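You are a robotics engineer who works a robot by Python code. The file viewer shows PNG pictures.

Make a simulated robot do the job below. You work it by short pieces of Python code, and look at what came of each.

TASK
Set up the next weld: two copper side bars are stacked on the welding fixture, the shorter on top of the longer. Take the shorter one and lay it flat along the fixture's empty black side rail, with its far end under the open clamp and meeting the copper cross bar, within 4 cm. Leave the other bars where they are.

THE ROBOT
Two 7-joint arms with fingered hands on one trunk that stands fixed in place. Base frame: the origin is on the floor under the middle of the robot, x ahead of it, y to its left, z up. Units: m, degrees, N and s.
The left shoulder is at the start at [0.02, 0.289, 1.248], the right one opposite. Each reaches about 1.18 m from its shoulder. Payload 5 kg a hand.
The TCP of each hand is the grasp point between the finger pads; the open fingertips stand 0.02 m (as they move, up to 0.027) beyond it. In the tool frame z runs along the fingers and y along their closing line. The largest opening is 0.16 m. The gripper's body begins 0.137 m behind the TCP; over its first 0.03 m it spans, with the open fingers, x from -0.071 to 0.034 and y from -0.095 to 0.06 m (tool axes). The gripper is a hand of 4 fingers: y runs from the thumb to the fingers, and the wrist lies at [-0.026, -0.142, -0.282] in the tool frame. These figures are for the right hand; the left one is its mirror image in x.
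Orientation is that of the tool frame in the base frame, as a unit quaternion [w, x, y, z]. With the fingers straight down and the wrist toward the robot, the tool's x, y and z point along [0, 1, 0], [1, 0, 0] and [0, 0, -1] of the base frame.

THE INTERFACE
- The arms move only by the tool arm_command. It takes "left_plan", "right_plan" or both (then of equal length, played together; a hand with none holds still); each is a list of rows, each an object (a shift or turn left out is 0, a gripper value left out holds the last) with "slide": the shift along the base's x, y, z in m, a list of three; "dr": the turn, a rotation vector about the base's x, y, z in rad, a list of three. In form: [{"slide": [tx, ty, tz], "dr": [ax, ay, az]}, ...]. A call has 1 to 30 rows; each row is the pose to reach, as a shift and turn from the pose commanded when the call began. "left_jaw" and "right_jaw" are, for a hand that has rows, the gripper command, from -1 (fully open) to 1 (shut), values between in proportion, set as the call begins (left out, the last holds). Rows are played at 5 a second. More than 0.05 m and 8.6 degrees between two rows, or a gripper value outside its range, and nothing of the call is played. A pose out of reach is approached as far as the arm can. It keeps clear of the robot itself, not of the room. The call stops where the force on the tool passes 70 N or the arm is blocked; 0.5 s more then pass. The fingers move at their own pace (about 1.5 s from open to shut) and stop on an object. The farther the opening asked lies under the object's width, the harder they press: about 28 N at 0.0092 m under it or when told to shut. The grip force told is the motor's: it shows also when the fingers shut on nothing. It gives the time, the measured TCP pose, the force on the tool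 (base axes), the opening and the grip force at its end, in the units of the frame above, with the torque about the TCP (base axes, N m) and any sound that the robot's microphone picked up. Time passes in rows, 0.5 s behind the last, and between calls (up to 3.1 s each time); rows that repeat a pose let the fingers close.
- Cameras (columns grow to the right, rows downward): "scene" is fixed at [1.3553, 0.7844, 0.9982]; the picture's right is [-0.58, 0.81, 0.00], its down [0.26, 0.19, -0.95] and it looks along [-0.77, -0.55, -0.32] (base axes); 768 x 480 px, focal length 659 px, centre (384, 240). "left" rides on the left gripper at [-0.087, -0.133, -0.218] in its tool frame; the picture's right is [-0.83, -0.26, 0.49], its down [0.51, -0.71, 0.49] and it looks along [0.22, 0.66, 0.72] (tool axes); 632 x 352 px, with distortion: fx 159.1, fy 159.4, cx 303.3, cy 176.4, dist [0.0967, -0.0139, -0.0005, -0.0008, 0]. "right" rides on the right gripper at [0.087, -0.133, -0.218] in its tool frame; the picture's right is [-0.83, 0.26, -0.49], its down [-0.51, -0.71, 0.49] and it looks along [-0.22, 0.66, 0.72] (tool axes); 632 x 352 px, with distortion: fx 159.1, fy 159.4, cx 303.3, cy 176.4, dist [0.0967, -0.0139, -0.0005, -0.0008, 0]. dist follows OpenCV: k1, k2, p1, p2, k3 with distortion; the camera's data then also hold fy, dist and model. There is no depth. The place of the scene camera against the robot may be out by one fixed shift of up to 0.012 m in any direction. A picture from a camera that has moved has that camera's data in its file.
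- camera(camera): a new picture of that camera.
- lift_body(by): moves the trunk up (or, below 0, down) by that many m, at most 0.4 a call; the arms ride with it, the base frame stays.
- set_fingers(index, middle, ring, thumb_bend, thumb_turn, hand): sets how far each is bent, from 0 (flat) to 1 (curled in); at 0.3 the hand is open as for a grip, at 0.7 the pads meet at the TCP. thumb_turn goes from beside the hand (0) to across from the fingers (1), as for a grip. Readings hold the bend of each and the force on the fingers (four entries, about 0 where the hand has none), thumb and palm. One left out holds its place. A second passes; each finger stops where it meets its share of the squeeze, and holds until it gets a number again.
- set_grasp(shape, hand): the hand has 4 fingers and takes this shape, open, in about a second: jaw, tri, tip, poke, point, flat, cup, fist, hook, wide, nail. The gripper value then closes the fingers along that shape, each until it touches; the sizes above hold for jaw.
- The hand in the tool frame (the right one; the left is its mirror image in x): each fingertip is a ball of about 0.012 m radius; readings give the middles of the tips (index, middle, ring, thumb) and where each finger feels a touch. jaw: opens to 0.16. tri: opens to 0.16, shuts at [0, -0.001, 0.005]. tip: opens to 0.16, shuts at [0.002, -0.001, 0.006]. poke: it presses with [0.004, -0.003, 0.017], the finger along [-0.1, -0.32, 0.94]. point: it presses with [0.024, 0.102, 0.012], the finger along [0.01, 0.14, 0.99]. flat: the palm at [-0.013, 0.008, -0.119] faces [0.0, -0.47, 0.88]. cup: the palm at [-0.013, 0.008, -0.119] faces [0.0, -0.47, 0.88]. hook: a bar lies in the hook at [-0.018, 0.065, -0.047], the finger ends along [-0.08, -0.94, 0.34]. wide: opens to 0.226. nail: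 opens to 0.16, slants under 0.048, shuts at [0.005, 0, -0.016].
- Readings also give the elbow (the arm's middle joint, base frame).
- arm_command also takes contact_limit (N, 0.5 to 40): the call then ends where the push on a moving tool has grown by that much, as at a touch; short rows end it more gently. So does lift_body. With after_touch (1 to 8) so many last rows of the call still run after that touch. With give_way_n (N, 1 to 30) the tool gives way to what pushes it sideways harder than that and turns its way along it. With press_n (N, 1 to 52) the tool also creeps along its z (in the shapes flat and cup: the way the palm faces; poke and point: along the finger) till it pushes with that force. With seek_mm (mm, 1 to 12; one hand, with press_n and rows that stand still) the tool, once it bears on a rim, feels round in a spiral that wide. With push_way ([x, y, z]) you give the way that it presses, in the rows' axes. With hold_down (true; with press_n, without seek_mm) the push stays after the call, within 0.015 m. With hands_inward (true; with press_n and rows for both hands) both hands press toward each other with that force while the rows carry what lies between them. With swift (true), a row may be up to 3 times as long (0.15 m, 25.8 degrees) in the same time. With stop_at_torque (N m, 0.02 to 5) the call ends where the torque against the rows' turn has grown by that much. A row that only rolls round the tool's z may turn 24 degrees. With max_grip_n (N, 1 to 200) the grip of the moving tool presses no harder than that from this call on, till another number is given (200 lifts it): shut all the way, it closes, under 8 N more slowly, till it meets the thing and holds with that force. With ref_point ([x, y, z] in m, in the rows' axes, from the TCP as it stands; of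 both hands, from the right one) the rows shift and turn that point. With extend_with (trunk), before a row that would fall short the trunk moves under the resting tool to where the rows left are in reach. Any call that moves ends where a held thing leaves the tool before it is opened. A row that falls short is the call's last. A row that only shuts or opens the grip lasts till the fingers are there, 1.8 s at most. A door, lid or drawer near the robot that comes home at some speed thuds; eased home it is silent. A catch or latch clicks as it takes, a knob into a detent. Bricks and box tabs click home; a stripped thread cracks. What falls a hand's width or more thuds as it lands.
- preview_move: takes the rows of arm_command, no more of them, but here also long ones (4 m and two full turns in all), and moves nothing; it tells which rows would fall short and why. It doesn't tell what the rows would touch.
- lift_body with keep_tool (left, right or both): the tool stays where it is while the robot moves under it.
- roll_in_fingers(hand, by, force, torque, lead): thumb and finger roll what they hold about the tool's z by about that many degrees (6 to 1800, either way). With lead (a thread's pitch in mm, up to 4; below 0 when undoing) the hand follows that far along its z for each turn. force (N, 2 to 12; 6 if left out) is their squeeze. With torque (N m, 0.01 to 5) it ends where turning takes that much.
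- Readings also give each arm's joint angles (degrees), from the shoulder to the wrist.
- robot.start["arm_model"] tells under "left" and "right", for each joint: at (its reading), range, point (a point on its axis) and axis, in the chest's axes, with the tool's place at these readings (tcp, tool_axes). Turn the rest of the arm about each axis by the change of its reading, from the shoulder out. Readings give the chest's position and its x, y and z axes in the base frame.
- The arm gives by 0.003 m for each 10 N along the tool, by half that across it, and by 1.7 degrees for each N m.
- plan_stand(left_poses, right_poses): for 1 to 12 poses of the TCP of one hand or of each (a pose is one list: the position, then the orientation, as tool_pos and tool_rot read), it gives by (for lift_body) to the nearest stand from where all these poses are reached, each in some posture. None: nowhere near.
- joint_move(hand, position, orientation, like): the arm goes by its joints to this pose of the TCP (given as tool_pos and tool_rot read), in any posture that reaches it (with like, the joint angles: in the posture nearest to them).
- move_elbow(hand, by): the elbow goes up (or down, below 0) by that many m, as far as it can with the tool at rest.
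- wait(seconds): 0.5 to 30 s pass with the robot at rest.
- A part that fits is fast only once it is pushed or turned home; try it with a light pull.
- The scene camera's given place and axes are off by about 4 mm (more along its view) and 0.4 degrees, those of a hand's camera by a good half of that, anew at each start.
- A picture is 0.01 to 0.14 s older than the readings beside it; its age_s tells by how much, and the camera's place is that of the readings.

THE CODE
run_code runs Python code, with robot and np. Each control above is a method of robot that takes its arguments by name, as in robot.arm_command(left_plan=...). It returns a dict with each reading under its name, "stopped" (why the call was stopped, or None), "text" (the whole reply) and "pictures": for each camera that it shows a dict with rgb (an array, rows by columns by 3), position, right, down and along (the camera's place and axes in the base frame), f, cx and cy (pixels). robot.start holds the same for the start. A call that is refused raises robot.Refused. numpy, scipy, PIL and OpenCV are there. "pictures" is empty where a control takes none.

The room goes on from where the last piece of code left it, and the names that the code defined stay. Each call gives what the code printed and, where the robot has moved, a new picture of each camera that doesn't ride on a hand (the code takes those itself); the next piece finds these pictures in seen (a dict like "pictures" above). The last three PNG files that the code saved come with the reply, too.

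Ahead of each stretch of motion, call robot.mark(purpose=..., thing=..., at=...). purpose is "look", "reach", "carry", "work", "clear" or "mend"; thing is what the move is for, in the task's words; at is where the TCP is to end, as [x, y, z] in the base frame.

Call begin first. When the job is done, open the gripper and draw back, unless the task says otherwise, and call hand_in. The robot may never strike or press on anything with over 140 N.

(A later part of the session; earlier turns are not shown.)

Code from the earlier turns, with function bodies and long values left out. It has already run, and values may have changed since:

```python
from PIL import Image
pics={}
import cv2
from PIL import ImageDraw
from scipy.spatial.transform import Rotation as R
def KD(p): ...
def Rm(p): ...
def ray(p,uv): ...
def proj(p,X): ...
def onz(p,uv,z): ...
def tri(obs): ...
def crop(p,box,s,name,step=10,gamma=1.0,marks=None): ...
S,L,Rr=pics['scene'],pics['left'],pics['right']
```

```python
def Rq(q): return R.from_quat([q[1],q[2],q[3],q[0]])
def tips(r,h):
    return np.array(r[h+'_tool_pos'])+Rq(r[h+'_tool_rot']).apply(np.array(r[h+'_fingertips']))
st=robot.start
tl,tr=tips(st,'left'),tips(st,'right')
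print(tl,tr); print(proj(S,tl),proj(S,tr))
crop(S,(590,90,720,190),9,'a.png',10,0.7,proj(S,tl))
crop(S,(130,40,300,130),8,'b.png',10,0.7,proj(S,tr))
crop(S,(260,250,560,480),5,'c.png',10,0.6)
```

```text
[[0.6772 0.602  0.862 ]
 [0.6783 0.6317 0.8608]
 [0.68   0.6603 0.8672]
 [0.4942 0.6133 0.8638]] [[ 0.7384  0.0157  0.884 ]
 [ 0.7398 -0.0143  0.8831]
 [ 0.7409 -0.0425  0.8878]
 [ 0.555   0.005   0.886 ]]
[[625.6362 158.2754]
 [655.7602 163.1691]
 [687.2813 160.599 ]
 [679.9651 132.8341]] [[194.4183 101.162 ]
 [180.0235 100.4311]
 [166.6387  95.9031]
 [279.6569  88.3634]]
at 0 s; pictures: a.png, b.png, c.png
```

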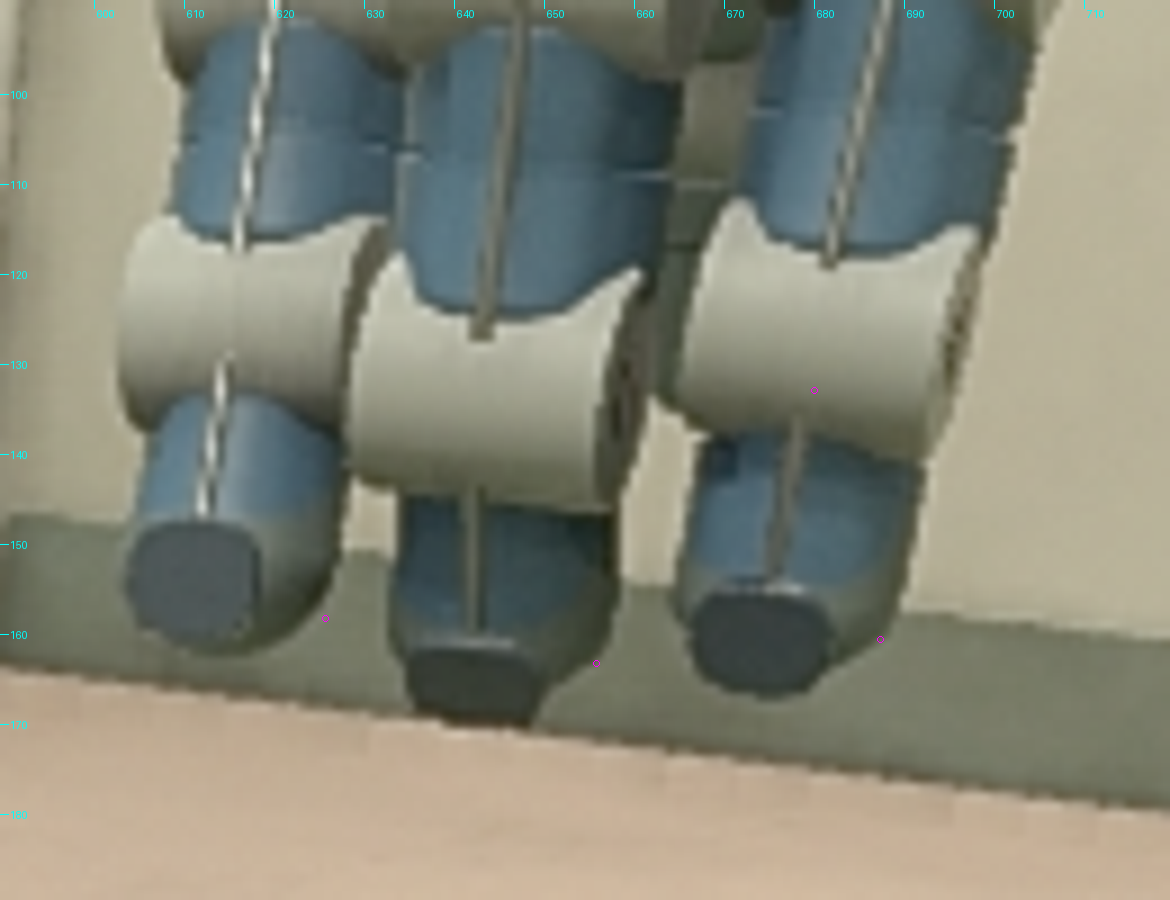

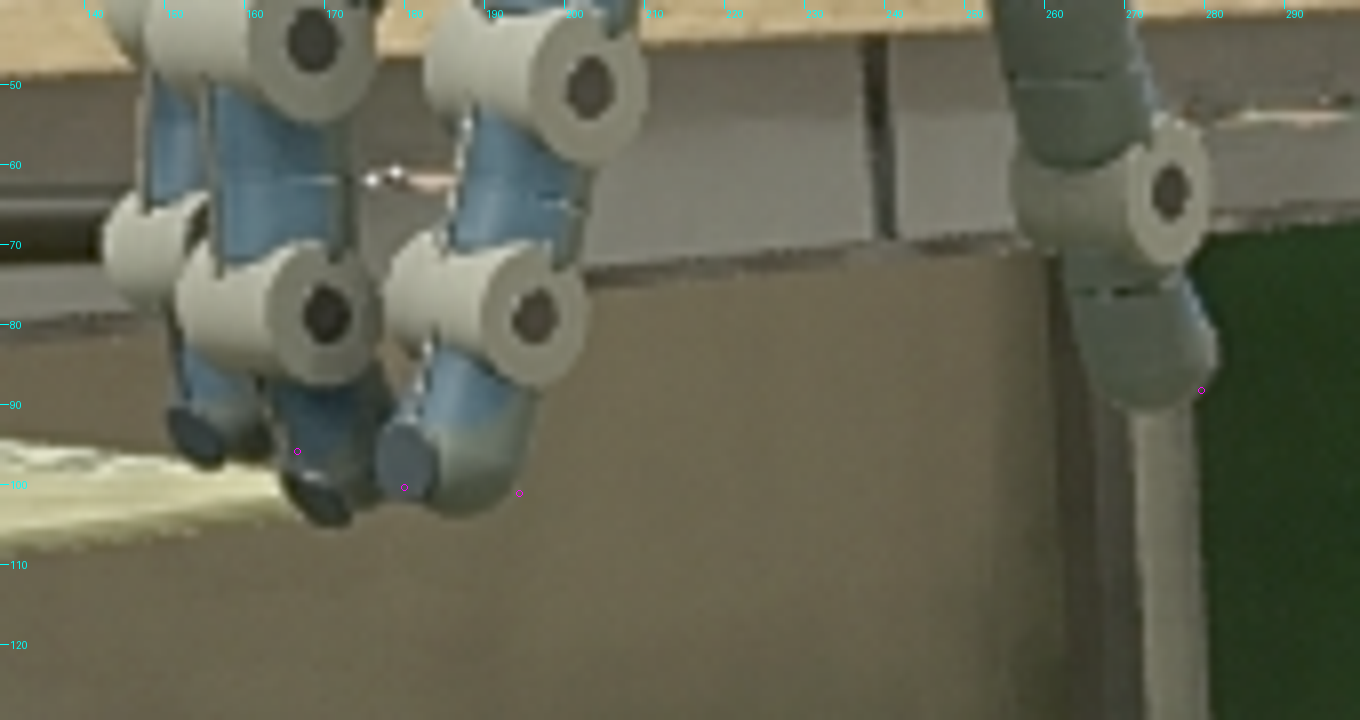

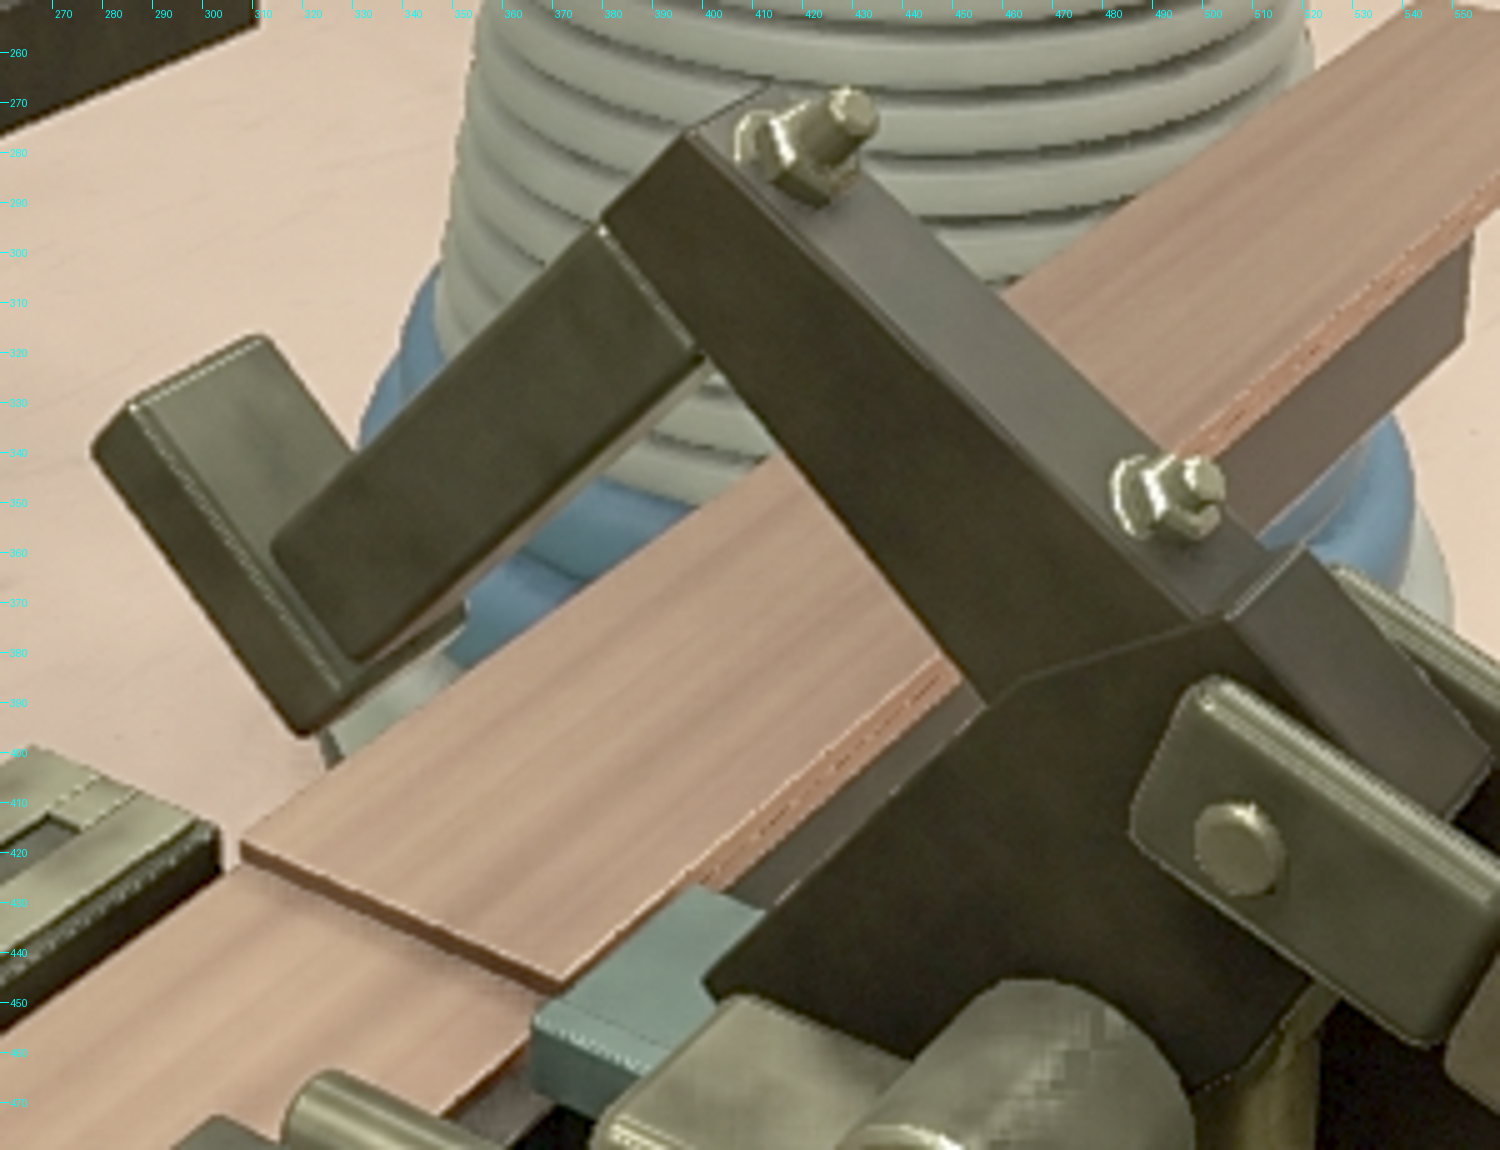

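```python
from scipy.optimize import least_squares
def adj(p,v):
    q=dict(p); q['position']=np.array(p['position'])+v[:3]
    M=R.from_rotvec(v[3:]).as_matrix()
    for k in['right','down','along']: q[k]=M@np.array(p[k])
    return q
obs={
'bar_n-':{'S':(544,248.5),'L':(455.5,272)},
'bar_n+':{'S':(590.3,258),'L':(415,285.7)},
'pad_f-':{'S':(273.5,227),'R':(240.5,256)},
'pad_n-':{'S':(290.5,221),'R':(230.5,277.5)},
'pad_n+':{'S':(314,226),'R':(206,269)},
'pad_f+':{'S':(297,232.5),'R':(218.5,247.5)},
'blk_n+':{'L':(441.5,63.5),'R':(273.5,152)},
'blk_n-':{'S':(68,294),'L':(471,43),'R':(291,163.5)},
'cb_in':{'L':(438,37.5),'R':(298,144.5)},
'cb_out':{'L':(424,35),'R':(302,137)},
'lb_f+':{'L':(310,119),'R':(187,57)},
'lb_f-':{'L':(322,110.5),'R':(207,71.5)},
'rail_s+':{'S':(108.5,309.5),'L':(450.5,62),'R':(275,159)},
'boltR':{'S':(44,325.5),'L':(417,56),'R':(278.3,137)},
'boltL':{'S':(250.5,425),'L':(334.5,114.5),'R':(196,81)},
}
known=[(tl[0],(615.5,150.5)),(tl[1],(645.3,155.5)),(tl[2],(677,153)),(tr[0],(186.5,95.5)),(tr[1],(172,95.5)),(tr[3],(273.3,83))]
names=list(obs); C0={'S':S,'L':L,'R':Rr}
X0=np.array([tri([(C0[c],uv) for c,uv in obs[n].items()])[0] for n in names])
def res(x):
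    C={c:adj(C0[c],x[6*i:6*i+6]) for i,c in enumerate('SLR')}
    X=x[18:].reshape(-1,3); r=[]
    for n,P in zip(names,X):
        for c,uv in obs[n].items(): r+=list((proj(C[c],P)[0]-uv)/0.7)
    for P,uv in known: r+=list((proj(C['S'],P)[0]-uv)/1.2)
    r+=list(x[:3]/0.008)+list(x[3:6]/0.006)
    for i in(1,2): r+=list(x[6*i:6*i+3]/0.002)+list(x[6*i+3:6*i+6]/0.004)
    return np.array(r)
sol=least_squares(res,np.r_[np.zeros(18),X0.ravel()],loss='soft_l1')
x=sol.x; print(x[:18].reshape(3,6))
dS,dL,dR=x[:6],x[6:12],x[12:18]
C={c:adj(C0[c],x[6*i:6*i+6]) for i,c in enumerate('SLR')}
PT=dict(zip(names,x[18:].reshape(-1,3)))
for n in names: print(n,PT[n],{c:np.round(proj(C[c],PT[n])[0]-uv,1) for c,uv in obs[n].items()})
S2,L2,R2=C['S'],C['L'],C['R']
for z in(0.660,0.665,0.67):
  print(z,'top bar far',onz(S2,(307.7,418),z),onz(S2,(372,445.5),z),'near',onz(S2,(544,248.5),z),onz(S2,(590.3,258),z),'long near',onz(S2,(571.5,277.5),z-0.003))
```

```text
[[-0.0061  0.0096 -0.0077  0.0006  0.0005  0.0007]
 [ 0.     -0.0008  0.0001 -0.0003 -0.0003 -0.0015]
 [ 0.0006 -0.0004  0.0006 -0.0011 -0.0031 -0.0019]]
bar_n- [0.4646 0.4543 0.6658] {'S': array([0.1, 0. ]), 'L': array([ 0.1, -0.1])}
bar_n+ [0.4637 0.523  0.6654] {'S': array([-0., -0.]), 'L': array([-0.,  0.])}
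pad_f- [0.6003 0.0336 0.6564] {'S': array([-0.1, -0. ]), 'R': array([-0.1,  0. ])}
pad_n- [0.5575 0.0318 0.6559] {'S': array([-0.2, -0. ]), 'R': array([-0.2,  0. ])}
pad_n+ [0.5569 0.0854 0.6565] {'S': array([0., 0.]), 'R': array([ 0., -0.])}
pad_f+ [0.5998 0.0868 0.6566] {'S': array([0.2, 0. ]), 'R': array([ 0.2, -0. ])}
blk_n+ [0.9522 0.0977 0.6541] {'L': array([-0.3, -0.4]), 'R': array([-0.2,  0.6])}
blk_n- [0.9529 0.0178 0.6549] {'S': array([0.1, 0.1]), 'L': array([-0. , -0.1]), 'R': array([ 0.2, -0.1])}
cb_in [1.0642 0.0268 0.6616] {'L': array([-0.1, -0.1]), 'R': array([-0.1,  0.1])}
cb_out [1.1309 0.0245 0.6588] {'L': array([0.1, 0.1]), 'R': array([ 0.1, -0.1])}
lb_f+ [1.126  0.5259 0.6608] {'L': array([-0.2, -0.2]), 'R': array([-0.1,  0.2])}
lb_f- [1.1344 0.4605 0.6539] {'L': array([0., 0.]), 'R': array([ 0., -0.])}
rail_s+ [0.9381 0.0805 0.6449] {'S': array([-0.2, -0.2]), 'L': array([0.2, 1.1]), 'R': array([ 0. , -0.2])}
boltR [1.0336 0.1137 0.6701] {'S': array([0.1, 0.2]), 'L': array([ 0.3, -0. ]), 'R': array([ 0.4, -1.3])}
boltL [1.0328 0.4335 0.6704] {'S': array([0.1, 0. ]), 'L': array([-0. , -0.1]), 'R': array([ 0.2, -0. ])}
0.66 top bar far [0.9864 0.4545 0.66  ] [0.9851 0.5229 0.66  ] near [0.4486 0.4479 0.66  ] [0.4487 0.5185 0.66  ] long near [0.53  0.521 0.657]
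0.665 top bar far [0.9919 0.4596 0.665 ] [0.9906 0.527  0.665 ] near [0.4623 0.4532 0.665 ] [0.4623 0.5227 0.665 ] long near [0.5423 0.5251 0.662 ]
0.67 top bar far [0.9974 0.4647 0.67  ] [0.9961 0.5311 0.67  ] near [0.4759 0.4584 0.67  ] [0.4759 0.5268 0.67  ] long near [0.5545 0.5292 0.667 ]
at 0 s; pictures: none, as the robot has not moved
```

```python
crop(L2,(265,85,355,150),16,'a.png',5,0.55)
crop(R2,(265,105,355,175),16,'b.png',5,0.55)
crop(R2,(270,220,530,352),6,'c.png',10,0.7)
```

```text
at 0 s; pictures: a.png, b.png, c.png
```

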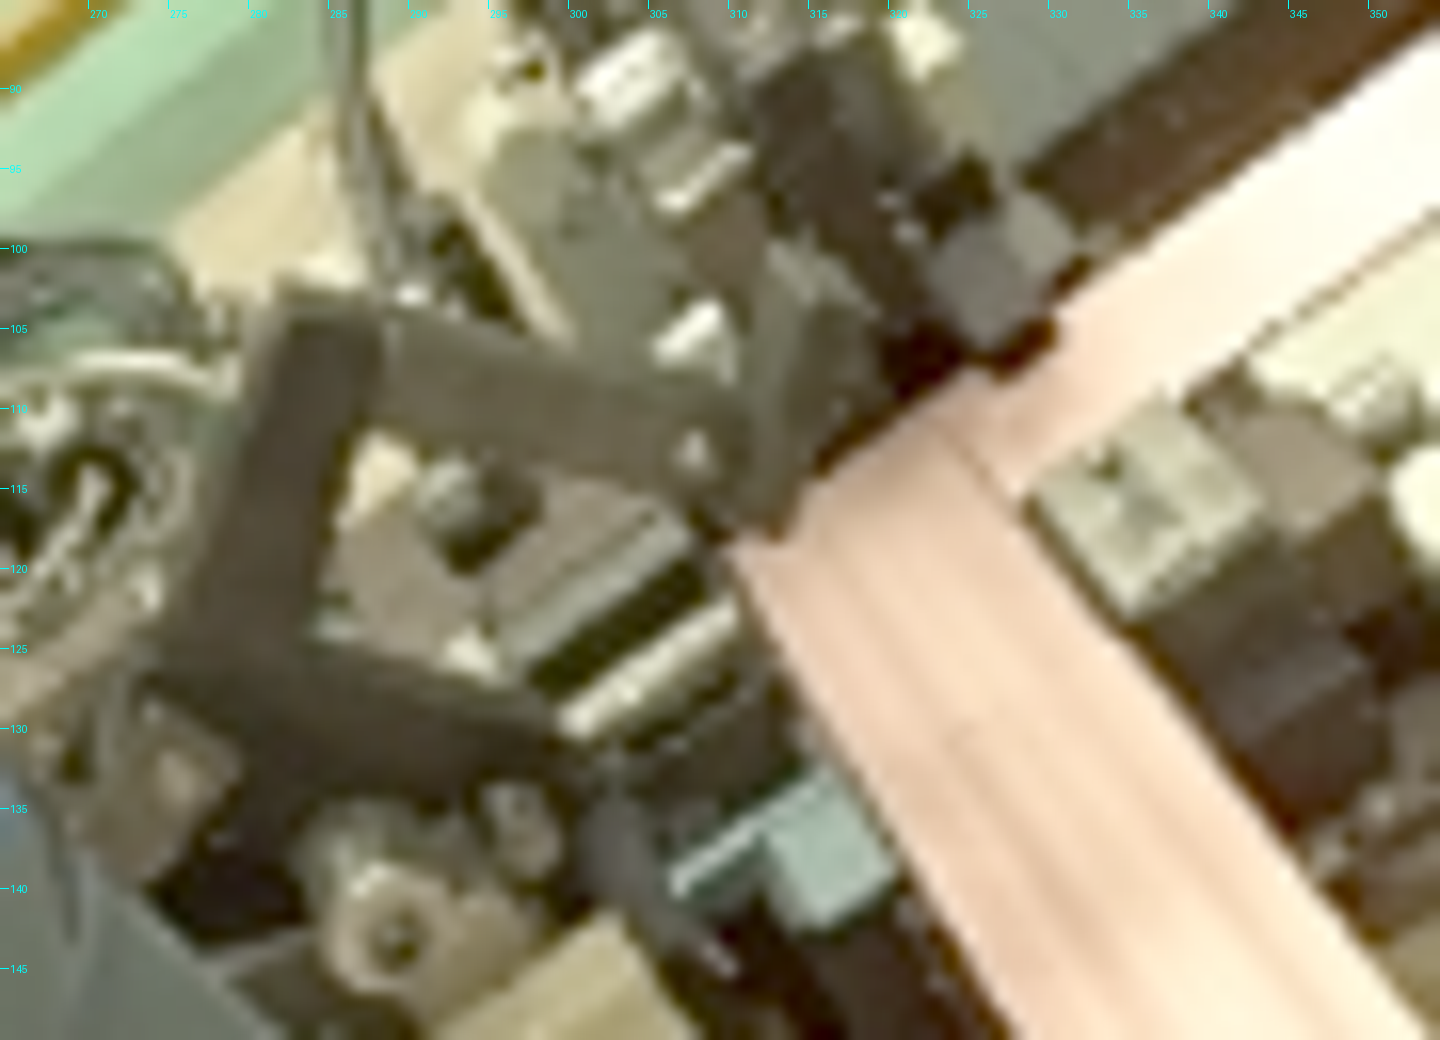

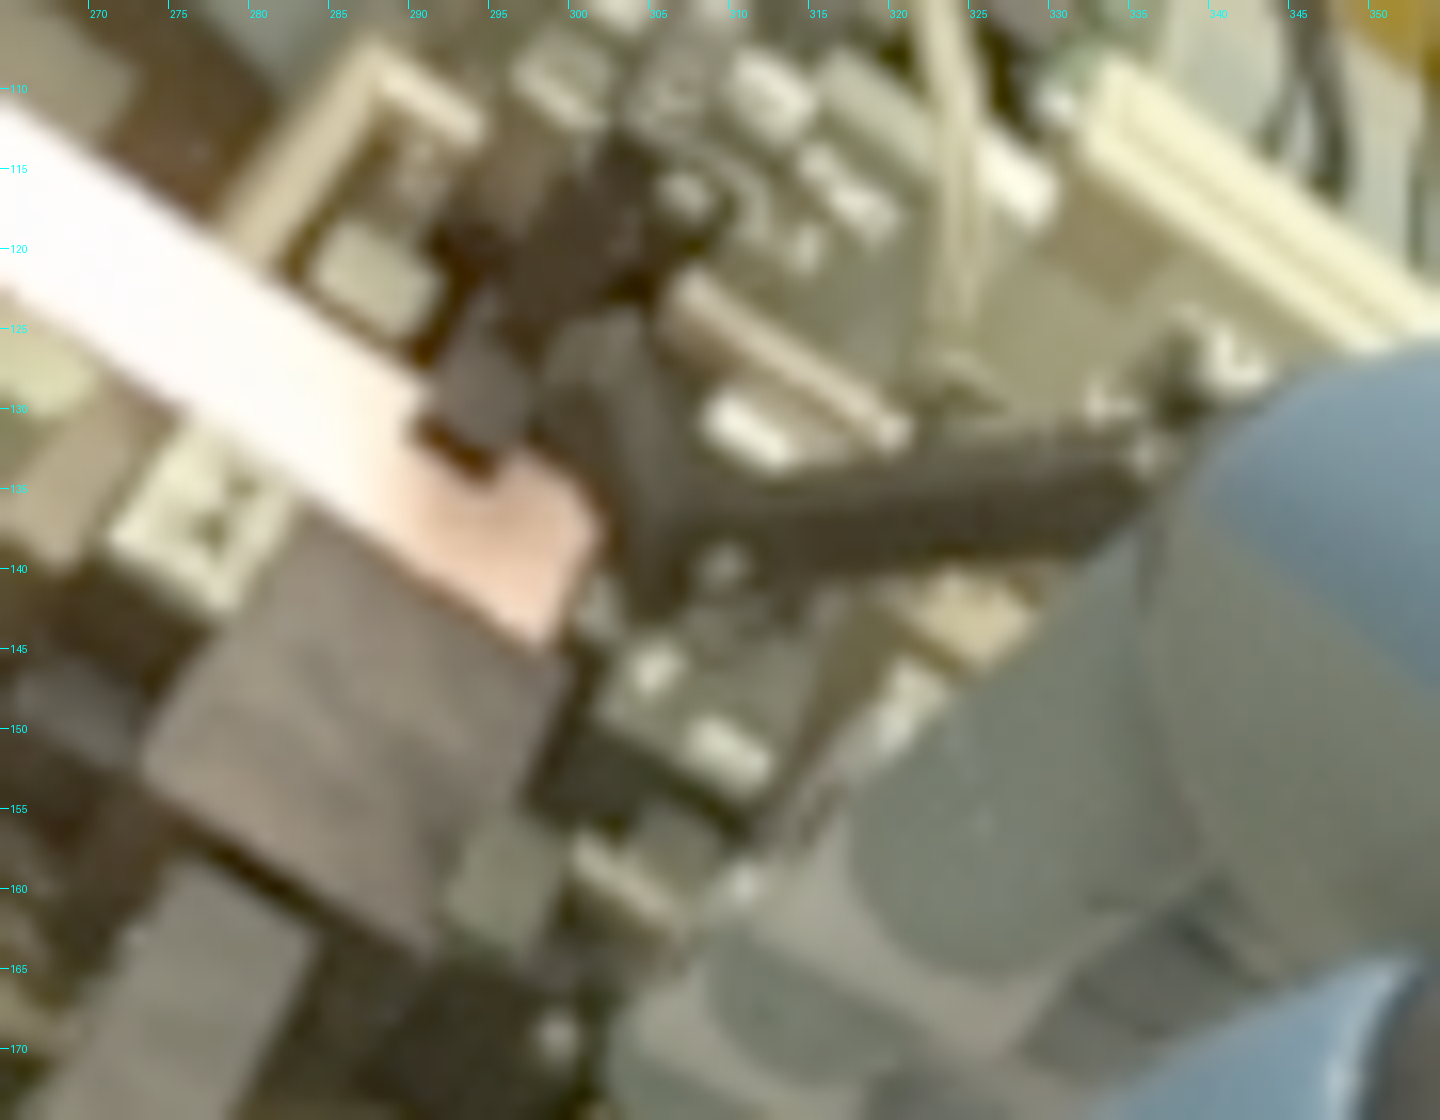

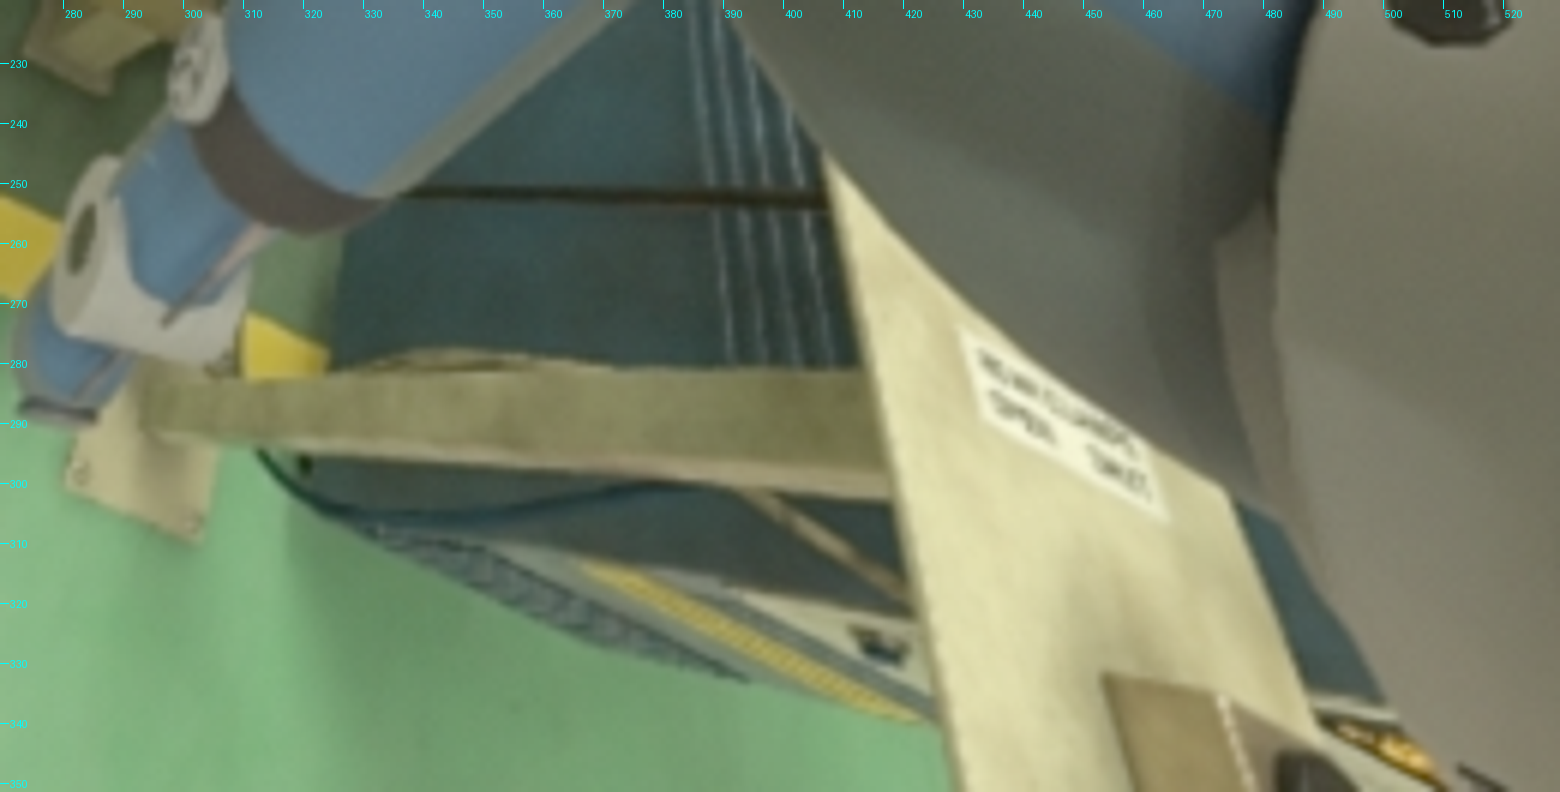

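```python
print('clamp top corner near(-x)',tri([(S2,(413,265)),(L2,(282,103))]))
print('foot low near',tri([(S2,(352.5,375)),(L2,(313,118.5))]))
print('foot top near',tri([(S2,(312,316.5)),(L2,(315,103))]))
for z in (0.72,0.74,0.76): print(z,onz(S2,(320,397),z),onz(S2,(352.5,375),z))
# table front edge: scene (0,126)-(165,102); right (407,246)-(431,351)
for z in(0.78,0.8,0.82,0.84,0.86):
    print(z,onz(S2,(0,121),z),onz(S2,(165,99),z),'|',onz(R2,(408,246),z),onz(R2,(432,351),z))
print('post foot',onz(R2,(293,290),0))
print('long bar outer guide',onz(S2,(366,453),0.668),onz(S2,(398,427),0.668),onz(L2,(316,132.5),0.668),onz(L2,(320.5,139),0.668))
print('cross bar near edge',onz(S2,(0,337),0.661),onz(S2,(115,400),0.661),onz(S2,(243,468),0.661))
print('slotted R',[onz(S2,u,0.667) for u in[(15,333),(69,313),(88,321),(32,342)]])
print('outer guide R',[onz(S2,u,0.665) for u in[(22,295),(55,284.5),(67,288.5),(33,300)]],[onz(R2,u,0.665) for u in[(296,155),(291.5,161),(297,164),(300,158)]])
print('block',[onz(R2,u,0.6565) for u in[(273.5,152),(291,163.5),(300,146),(283.5,136.5)]])
print('rail edges',[onz(R2,u,0.648) for u in[(275,159),(284.5,163),(223.5,248),(238,253.5)]])
```

```text
clamp top corner near(-x) (array([1.0177, 0.5799, 0.8403]), [np.float64(0.0007866188530018272), np.float64(0.0007866188530016716)])
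foot low near (array([1.0021, 0.5162, 0.7316]), [np.float64(0.0011736301199950117), np.float64(0.0011736301199949456)])
foot top near (array([1.0086, 0.4834, 0.774 ]), [np.float64(0.0008066569367657212), np.float64(0.0008066569367655018)])
0.72 [1.0264 0.5053 0.72  ] [0.987  0.5054 0.72  ]
0.74 [1.0503 0.5267 0.74  ] [1.0138 0.5268 0.74  ]
0.76 [1.0741 0.548  0.76  ] [1.0406 0.5481 0.76  ]
0.78 [ 0.6795 -0.6791  0.78  ] [ 0.2294 -0.7231  0.78  ] | [ 0.7913 -0.414   0.78  ] [ 0.5706 -0.4206  0.78  ]
0.8 [ 0.7432 -0.5391  0.8   ] [ 0.3358 -0.579   0.8   ] | [ 0.7744 -0.3831  0.8   ] [ 0.5672 -0.3893  0.8   ]
0.82 [ 0.8068 -0.3991  0.82  ] [ 0.4422 -0.4348  0.82  ] | [ 0.7576 -0.3523  0.82  ] [ 0.5638 -0.358   0.82  ]
0.84 [ 0.8704 -0.2592  0.84  ] [ 0.5487 -0.2906  0.84  ] | [ 0.7407 -0.3214  0.84  ] [ 0.5605 -0.3268  0.84  ]
0.86 [ 0.9341 -0.1192  0.86  ] [ 0.6551 -0.1465  0.86  ] | [ 0.7239 -0.2905  0.86  ] [ 0.5571 -0.2955  0.86  ]
post foot [ 0.673  -0.4338  0.    ]
long bar outer guide [1.0042 0.5313 0.668 ] [0.9614 0.5322 0.668 ] [1.0057 0.5326 0.668 ] [0.9552 0.5302 0.668 ]
cross bar near edge [1.067  0.0825 0.661 ] [1.0677 0.2946 0.661 ] [1.0665 0.4596 0.661 ]
slotted R [array([1.0582, 0.099 , 0.667 ]), array([0.9965, 0.0984, 0.667 ]), array([0.9957, 0.1356, 0.667 ]), array([1.0583, 0.1344, 0.667 ])]
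outer guide R [array([ 0.9993, -0.0022,  0.665 ]), array([ 0.9575, -0.0016,  0.665 ]), array([0.9558, 0.0234, 0.665 ]), array([0.9993, 0.0237, 0.665 ])] [array([0.9979, 0.0162, 0.665 ]), array([0.9549, 0.0225, 0.665 ]), array([ 0.9569, -0.0023,  0.665 ]), array([ 0.9956, -0.0041,  0.665 ])]
block [array([0.9533, 0.0981, 0.6565]), array([0.9502, 0.0187, 0.6565]), array([1.0705, 0.0152, 0.6565]), array([1.0626, 0.0964, 0.6565])]
rail edges [array([0.9342, 0.0801, 0.648 ]), array([0.9422, 0.0413, 0.648 ]), array([0.6039, 0.0767, 0.648 ]), array([0.6047, 0.0404, 0.648 ])]
at 0 s; pictures: none, as the robot has not moved
```

```python
def Q(Rot):
    q=Rot.as_quat(); return [float(q[3]),float(q[0]),float(q[1]),float(q[2])]
def axes(y,z):
    y=np.array(y,float);z=np.array(z,float);z/=np.linalg.norm(z);y-=z*(y@z);y/=np.linalg.norm(y)
    return R.from_matrix(np.c_[np.cross(y,z),y,z])
RLg=axes([0,-1,0],[0,0,-1])
def RRg(az): a=np.radians(az); return axes([0,0,-1],[np.cos(a),np.sin(a),0])
lp=[[0.726,0.491,0.68]+Q(RLg),[0.70,0.28,0.70]+Q(RLg),[0.802,0.061,0.652]+Q(RLg)]
for az in (60,75,90):
    rp=[[0.503,0.489,0.663]+Q(RRg(az)),[0.503,0.489,0.71]+Q(RRg(az)),[0.47,0.38,0.68]+Q(RRg(az))]
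    r=robot.plan_stand(left_poses=lp,right_poses=rp); print(az,r['text'])
print(robot.plan_stand(left_poses=lp)['text'])
AM=st['arm_model']
def fk(h,q,chest):
    m=AM[h]; T=np.eye(4); pts=[]
    for a0,qq,p,ax in zip(m['at'],q,m['point'],m['axis']):
        p=np.array(p);ax=np.array(ax)/np.linalg.norm(ax)
        pts.append((T@np.r_[p,1])[:3])
        Rj=R.from_rotvec(ax*np.radians(qq-a0)).as_matrix()
        J=np.eye(4);J[:3,:3]=Rj;J[:3,3]=p-Rj@p; T=T@J
    tcp=(T@np.r_[m['tcp'],1])[:3]; Ro=T[:3,:3]@np.array(m['tool_axes']).T
    A=np.array(st['chest axes']).T
    return chest+A@tcp,R.from_matrix(A@Ro),np.array([chest+A@p for p in pts])
ch0=np.array(st['chest position'])
for h in('left','right'):
    a=fk(h,st[h+'_joint angles'],ch0);print(a[0],Q(a[1]),a[2][[1,3,5]])
def ik(h,pos,rot,q0,chest):
    rg=np.array(AM[h]['range']);q0=np.array(q0,float)
    def f(q):
        p,r,_=fk(h,q,chest); return np.r_[(p-pos)*1000,(r*rot.inv()).as_rotvec()*300,(q-q0)*0.01]
    s=least_squares(f,np.clip(q0,rg[:,0]+1,rg[:,1]-1),bounds=(rg[:,0],rg[:,1]))
    return s.x,np.linalg.norm(s.fun[:6])
from scipy.spatial.transform import Slerp
def ikpath(h,wps,dz,n=8):
    ch=ch0+[0,0,dz]; q=np.array(st[h+'_joint angles']); p,r,_=fk(h,q,ch)
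    for P,Ro in wps:
        sl=Slerp([0,1],R.concatenate([r,Ro]))
        for t in np.linspace(0,1,n+1)[1:]:
            q,e=ik(h,p+(np.array(P)-p)*t,sl(t),q,ch)
        p=np.array(P);r=Ro;pts=fk(h,q,ch)[2]
        print(h,dz,np.round(q),round(e,1),'elbow',pts[3].round(2),'wrist',pts[5].round(2))
for dz in(-0.12,-0.2):
    ikpath('left',[(p[:3],RLg) for p in lp],dz)
    for az in(60,80): ikpath('right',[([0.47,0.38,0.68],RRg(az)),([0.503,0.489,0.663],RRg(az))],dz)
```

```text
60 by: None
75 by: None
90 by: None
by: None
[0.5825 0.6082 0.8747] [0.0014348494522255088, 0.7069940221941032, 0.707212707982983, 0.00275308122464852] [[0.0208 0.288  1.2488]
 [0.2013 0.6164 1.4952]
 [0.4384 0.634  1.1559]]
[ 0.6417 -0.0004  0.8949] [0.0012177045235761995, 0.7072721083780348, 0.7069365678371746, 0.002317533339233205] [[ 0.0206 -0.2901  1.2487]
 [ 0.4093 -0.3028  1.4723]
 [ 0.4978 -0.0272  1.1761]]
left -0.12 [  92.   41.   49.   43.  -19.  -74. -110.] 0.0 elbow [0.37 0.56 1.12] wrist [0.75 0.63 0.96]
left -0.12 [102.  38.  46.  73. -23. -51. -92.] 0.0 elbow [0.39 0.54 1.18] wrist [0.73 0.42 0.98]
left -0.12 [ 88.   9.  51.  38. -17. -56. -87.] 0.0 elbow [0.47 0.33 1.09] wrist [0.83 0.2  0.93]
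right -0.12 [ 51.   1.  82. 100.   9.  54.  56.] 0.0 elbow [ 0.37 -0.26  0.85] wrist [0.31 0.15 0.82]
right -0.12 [ 51. -13.  83.  78.  12.  46.  54.] 0.0 elbow [ 0.35 -0.15  0.86] wrist [0.34 0.26 0.81]
right -0.12 [58.  6. 82. 96. 36. 33. 27.] 0.0 elbow [ 0.4  -0.3   0.89] wrist [0.4  0.11 0.82]
right -0.12 [60. -9. 80. 75. 45. 27. 22.] 0.0 elbow [ 0.4  -0.18  0.91] wrist [0.43 0.22 0.81]
left -0.2 [ 101.   43.   46.   48.  -19.  -76. -106.] 0.0 elbow [0.36 0.58 1.09] wrist [0.75 0.63 0.96]
left -0.2 [110.  39.  44.  76. -22. -55. -88.] 0.0 elbow [0.37 0.55 1.15] wrist [0.73 0.42 0.98]
left -0.2 [ 96.  11.  50.  45. -16. -57. -83.] 0.0 elbow [0.46 0.35 1.07] wrist [0.83 0.2  0.93]
right -0.2 [ 61.  -1.  82. 107.  16.  59.  61.] 0.0 elbow [ 0.41 -0.25  0.83] wrist [0.31 0.15 0.82]
right -0.2 [ 61. -14.  83.  86.  19.  52.  58.] 0.0 elbow [ 0.39 -0.15  0.84] wrist [0.34 0.26 0.81]
right -0.2 [ 67.   6.  82. 103.  39.  37.  34.] 0.0 elbow [ 0.43 -0.3   0.87] wrist [0.4  0.11 0.82]
right -0.2 [68. -8. 80. 82. 47. 31. 28.] 0.0 elbow [ 0.42 -0.19  0.88] wrist [0.43 0.22 0.81]
at 0 s; pictures: scene
```

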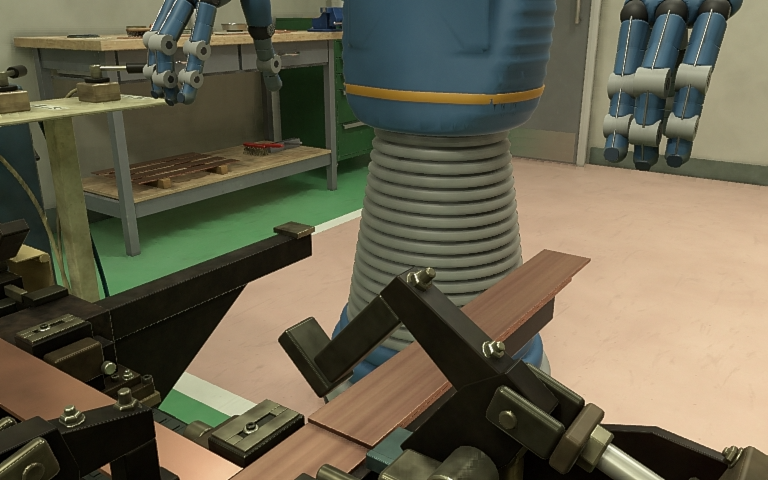

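```python
for p in lp: print(p[:3],robot.plan_stand(left_poses=[p])['text'])
def row(r,h,P,Ro):
    return {'slide':[float(v) for v in np.array(P)-r[h+'_tool_pos']],'dr':[float(v) for v in (Ro*Rq(r[h+'_tool_rot']).inv()).as_rotvec()]}
for dz in(0,0.12,0.2):
    print(dz,robot.preview_move(left_plan=[row(st,'left',np.array(p[:3])+[0,0,dz],RLg) for p in lp])['text'])
    print(dz,robot.preview_move(right_plan=[row(st,'right',np.array(p)+[0,0,dz],RRg(70)) for p in ([0.47,0.38,0.68],[0.503,0.489,0.663])])['text'])
for az in(50,60,75,90): print(az,robot.plan_stand(right_poses=[[0.503,0.489,0.663]+Q(RRg(az))])['text'])
```

```text
[0.726, 0.491, 0.68] by: -0.2
[0.7, 0.28, 0.7] by: -0.2
[0.802, 0.061, 0.652] by: None
0 left hand would fall short: row 3 (row 3: the arm is stretched; short by 0.009 m and 0.0 degrees; the last pose is in reach with the trunk moved by -0.05 m; with extend_with the robot looks for a place from which the rows are in reach)
left fingertips at the last pose, as now bent (base frame): [[0.791, -0.031, 0.65], [0.821, -0.032, 0.649], [0.85, -0.033, 0.655], [0.802, 0.153, 0.652]]
0 every row is in reach
right fingertips at the last pose, as now bent (base frame): [[0.513, 0.488, 0.574], [0.485, 0.5, 0.573], [0.456, 0.504, 0.572], [0.502, 0.491, 0.758]]
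0.12 every row is in reach
left fingertips at the last pose, as now bent (base frame): [[0.791, -0.031, 0.77], [0.821, -0.032, 0.769], [0.85, -0.033, 0.775], [0.802, 0.153, 0.772]]
0.12 every row is in reach
right fingertips at the last pose, as now bent (base frame): [[0.513, 0.488, 0.694], [0.485, 0.5, 0.693], [0.456, 0.504, 0.692], [0.502, 0.491, 0.878]]
0.2 every row is in reach
left fingertips at the last pose, as now bent (base frame): [[0.791, -0.031, 0.85], [0.821, -0.032, 0.849], [0.85, -0.033, 0.855], [0.802, 0.153, 0.852]]
0.2 every row is in reach
right fingertips at the last pose, as now bent (base frame): [[0.513, 0.488, 0.774], [0.485, 0.5, 0.773], [0.456, 0.504, 0.772], [0.502, 0.491, 0.958]]
50 by: -0.2
60 by: -0.2
75 by: -0.2
90 by: -0.2
at 0 s; pictures: scene
```

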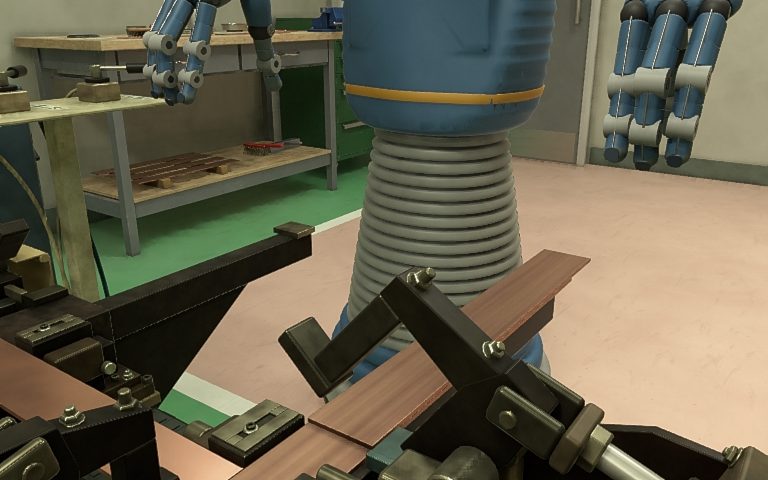

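```python
from scipy.interpolate import CubicSpline
def ease(n):
    t=np.arange(1,n+1)/n
    return 0.5*(t+ (1-np.cos(np.pi*t))/2) if False else (lambda v:np.cumsum(v)/v.sum())(np.minimum(1,np.minimum((np.arange(n)+0.7)/3,(n-np.arange(n)-0.3)/4)))
def bez(ps,t):
    ps=[np.array(p,float) for p in ps]
    while len(ps)>1: ps=[a+(b-a)*t for a,b in zip(ps[:-1],ps[1:])]
    return ps[0]
def path(ps,R0,R1,n,ts=None):
    sl=Slerp([0,1],R.concatenate([R0,R1])); ts=ease(n) if ts is None else ts
    return [(bez(ps,t),sl(min(1,t))) for t in ts]
def rows(poses,P0,R0):
    out=[{'slide':[float(v) for v in p-P0],'dr':[float(v) for v in (r*R0.inv()).as_rotvec()]} for p,r in poses]
    pp=[(np.array(P0),R0)]+list(poses)
    print('max step',round(max(np.linalg.norm(a[0]-b[0]) for a,b in zip(pp[:-1],pp[1:])),4),round(max(np.degrees((a[1]*b[1].inv()).magnitude()) for a,b in zip(pp[:-1],pp[1:])),1))
    return out
boxes={'railR':([0.555,0.03,0.5],[0.95,0.09,0.658]),'bars':([0.462,0.452,0.655],[1.13,0.53,0.667]),'railL':([0.555,0.46,0.5],[0.95,0.52,0.658]),'table':([0.47,-0.6,0.8],[1.0,-0.345,0.91]),'fix':([0.94,-0.2,0.3],[1.4,0.8,0.85])}
def bd(P,b): return np.linalg.norm(np.maximum(0,np.maximum(np.array(b[0])-P,P-np.array(b[1]))),axis=-1)
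def handpts(h,gap):
    g=gap/2+0.037
    pts=[[x,y,z] for x in(-0.065,0.03) for y,z in((g-0.012,0.018),(g,-0.03),(0.11,-0.08),(0.07,-0.14),(-g,0.018),(-0.107,-0.08),(-0.1,-0.2))]+[[0.087,-0.133,-0.218],[0.11,-0.15,-0.23],[-0.026,-0.142,-0.282]]
    pts=np.array(pts)
    if h=='left': pts[:,0]*=-1
    return pts
def clear(h,poses,gap,dz,q=None):
    ch=ch0+[0,0,dz];q=np.array(st[h+'_joint angles']) if q is None else q
    m={k:9 for k in boxes};me=9
    for p,r in poses:
        P=p+r.apply(handpts(h,gap)); q,e=ik(h,p,r,q,ch);J=fk(h,q,ch)[2]
        for k,b in boxes.items(): m[k]=min(m[k],bd(P,b).min())
        me=min(me,min(bd(J[3]+(J[5]-J[3])*t,boxes['table']) for t in np.linspace(0,1,6)))
    print(h,{k:round(v,3) for k,v in m.items()},'forearm-table',round(me,3),q.round(),J[3].round(2))
dz=-0.12
PL=np.array(st['left_tool_pos'])+[0,0,dz];PR=np.array(st['right_tool_pos'])+[0,0,dz]
RL0,RR0=Rq(st['left_tool_rot']),Rq(st['right_tool_rot'])
RRp=RRg(68); zR=RRp.apply([0,0,1])
pinch=np.array([0.503,0.489,0.664]); preR=pinch-0.085*zR
pr=path([PR,[0.56,0.16,0.80],preR-0.12*zR+[0.03,0,0.03],preR],RR0,RRp,22)
pl=path([PL,[0.68,0.53,0.77],[0.726,0.491,0.745]],RL0,RLg,22)
clear('right',pr,0.10,dz);clear('left',pl,0.13,dz)
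rr=rows(pr,PR,RR0);rl=rows(pl,PL,RL0)
print(robot.preview_move(left_plan=rl,right_plan=rr)['text'])
print('cabinet base',onz(L2,(218,235),0),onz(L2,(217,300),0),onz(L2,(168,350),0),onz(L2,(200,255),0))
```

```text
right {'railR': np.float64(0.03), 'bars': np.float64(0.075), 'railL': np.float64(0.066), 'table': np.float64(0.287), 'fix': np.float64(0.184)} forearm-table 0.088 [54. -1. 81. 94. 16. 43. 49.] [ 0.38 -0.25  0.86]
left {'railR': np.float64(0.319), 'bars': np.float64(0.068), 'railL': np.float64(0.078), 'table': np.float64(0.726), 'fix': np.float64(0.138)} forearm-table 0.959 [  99.   43.   48.   47.  -21.  -76. -106.] [0.36 0.58 1.16]
max step 0.0279 7.1
max step 0.0125 4.8
every row is in reach
left fingertips at the last pose, as now bent (base frame): [[0.715, 0.399, 0.863], [0.745, 0.398, 0.862], [0.774, 0.397, 0.868], [0.726, 0.583, 0.865]]
right fingertips at the last pose, as now bent (base frame): [[0.481, 0.409, 0.695], [0.454, 0.421, 0.694], [0.425, 0.427, 0.693], [0.47, 0.412, 0.879]]
cabinet base [1.359  1.9114 0.    ] [0.8102 1.8345 0.    ] [0.6659 2.2738 0.    ] [1.2576 2.1265 0.    ]
at 0 s; pictures: scene
```

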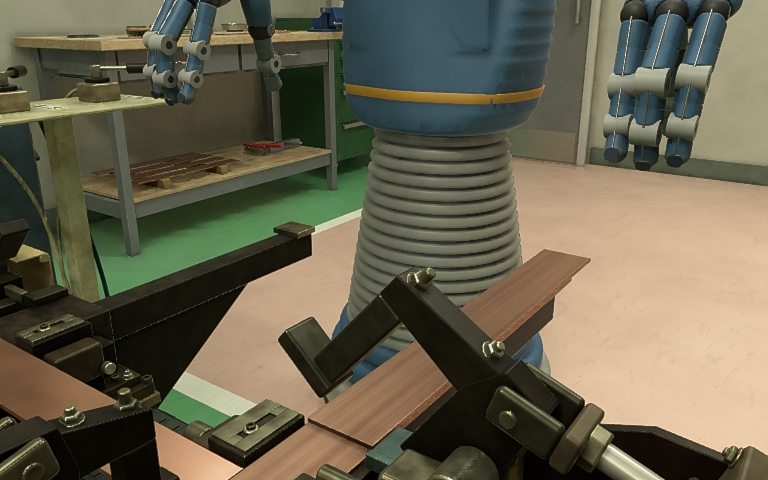

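```python
def show(r,hs=('left','right')):
    print('t',r.get('t'),'stopped',r['stopped'],'chest',r.get('chest position'))
    for h in hs:
        print(h,'pos',r[h+'_tool_pos'],'rot',r[h+'_tool_rot'],'F',r[h+'_wrist_force'],'T',r[h+'_torque'],'gap',r[h+'_finger_gap'],'grip',r[h+'_finger_force'])
        print('   ff',r[h+'_finger forces'],'elbow',r[h+'_elbow'],'q',r[h+'_joint angles'])
        print('   tips',tips(r,h).round(4).tolist())
up=np.array([0,0,0.12])
PL=np.array(st['left_tool_pos']);PR=np.array(st['right_tool_pos'])
pr=path([PR,[0.54,0.18,0.87],preR-0.10*zR+[0.02,0,0]+up,preR+up],RR0,RRp,21)
pl=path([PL,[0.68,0.53,0.867],[0.726,0.491,0.865]],RL0,RLg,21)
rr=rows(pr,PR,RR0);rl=rows(pl,PL,RL0)
robot.mark(purpose='reach',thing='shorter copper side bar',at=[0.726,0.491,0.745])
r=robot.arm_command(left_plan=rl,right_plan=rr,left_jaw=-0.4,right_jaw=0.15)
show(r); print(r['pictures'].keys())
```

```text
max step 0.033 7.5
max step 0.013 5.0
t 5.7 stopped None chest [0.0093, 0.0057, 1.2446]
left pos [0.7277, 0.4913, 0.8665] rot [0.002, 1.0, 0.001, 0.001] F [-1.4, -0.2, 0.1] T [-0.03, 0.04, -0.01] gap 0.1121 grip 0.0
   ff [0.1, 0.1, 0.0, 0.1, 0.0, 0.1] elbow [0.353, 0.5867, 1.2833] q [100.1, 45.1, 49.5, 51.0, -23.4, -74.7, -104.1]
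   tips [[0.7177, 0.4232, 0.8596], [0.7467, 0.4237, 0.8606], [0.7754, 0.4224, 0.8673], [0.7277, 0.5609, 0.8618]]
right pos [0.468, 0.4086, 0.7858] rot [-0.692, 0.696, -0.137, 0.136] F [-1.0, -0.2, 0.5] T [-0.02, 0.03, 0.02] gap 0.0673 grip 0.0
   ff [0.0, 0.1, 0.0, 0.1, 0.0, 0.0] elbow [0.3819, -0.2519, 0.9827] q [54.7, -0.1, 80.4, 96.4, 15.3, 44.7, 50.5]
   tips [[0.4796, 0.4103, 0.7405], [0.4521, 0.4213, 0.7399], [0.4227, 0.4262, 0.7382], [0.4704, 0.414, 0.8335]]
dict_keys([])
at 6 s; pictures: scene
```

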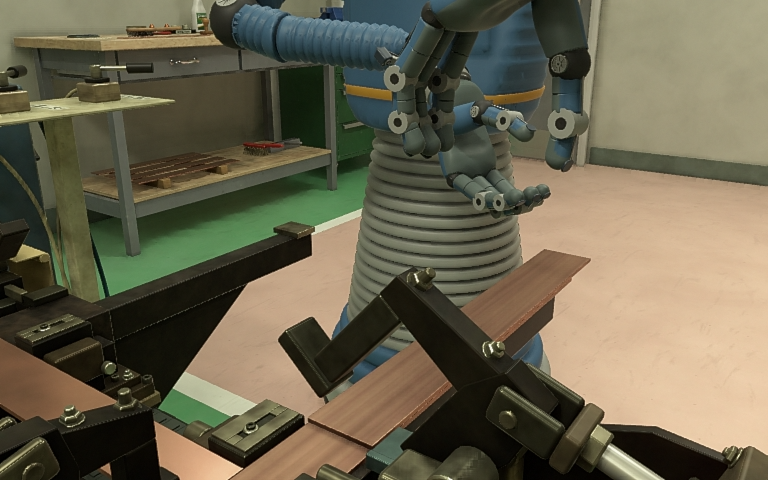

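```python
def cam(c):
    p=robot.camera(camera=c)['pictures'][c]; return p
def big(p,name,s=2,marks=None,gamma=0.8):
    h,w=p['rgb'].shape[:2]; crop(p,(0,0,w,h),s,name,50,gamma,marks)
L_1,R_1,S_1=cam('left'),cam('right'),cam('scene'); r1=r
robot.mark(purpose='reach',thing='shorter copper side bar',at=[0.728,0.491,0.746])
r=robot.lift_body(by=-0.12)
show(r)
L_2,R_2,S_2=cam('left'),cam('right'),cam('scene'); r2=r
bar=np.array([[0.4646,0.4543,0.6655],[0.4637,0.523,0.6655],[0.9906,0.527,0.6655],[0.9919,0.4596,0.6655]])
big(L_2,'a.png',2,proj(L_2,bar));big(R_2,'b.png',2,proj(R_2,bar));big(R_1,'c.png',2,proj(R_1,bar))
```

```text
t 7.8 stopped None chest [0.0084, 0.0047, 1.128]
left pos [0.7266, 0.4912, 0.747] rot [0.002, 1.0, 0.001, 0.001] F [-1.0, -0.6, 0.3] T [-0.01, 0.01, -0.02] gap 0.1121 grip 0.1
   ff [0.1, 0.1, 0.0, 0.1, 0.0, 0.0] elbow [0.3571, 0.5862, 1.1651] q [99.6, 45.0, 50.2, 50.4, -23.8, -75.0, -104.1]
   tips [[0.7166, 0.4231, 0.7401], [0.7456, 0.4236, 0.7411], [0.7743, 0.4223, 0.7478], [0.7266, 0.5608, 0.7423]]
right pos [0.4677, 0.4086, 0.6678] rot [-0.693, 0.695, -0.136, 0.136] F [-0.7, -0.2, -1.4] T [0.01, -0.01, 0.01] gap 0.0673 grip 0.0
   ff [0.0, 0.0, 0.1, 0.0, 0.0, 0.1] elbow [0.3794, -0.2562, 0.8626] q [54.0, 0.0, 80.9, 96.1, 15.3, 44.7, 49.6]
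   tips [[0.4794, 0.4104, 0.6225], [0.4519, 0.4214, 0.6219], [0.4224, 0.4263, 0.6202], [0.47, 0.4138, 0.7155]]
at 8 s; pictures: scene, a.png, b.png, c.png
```

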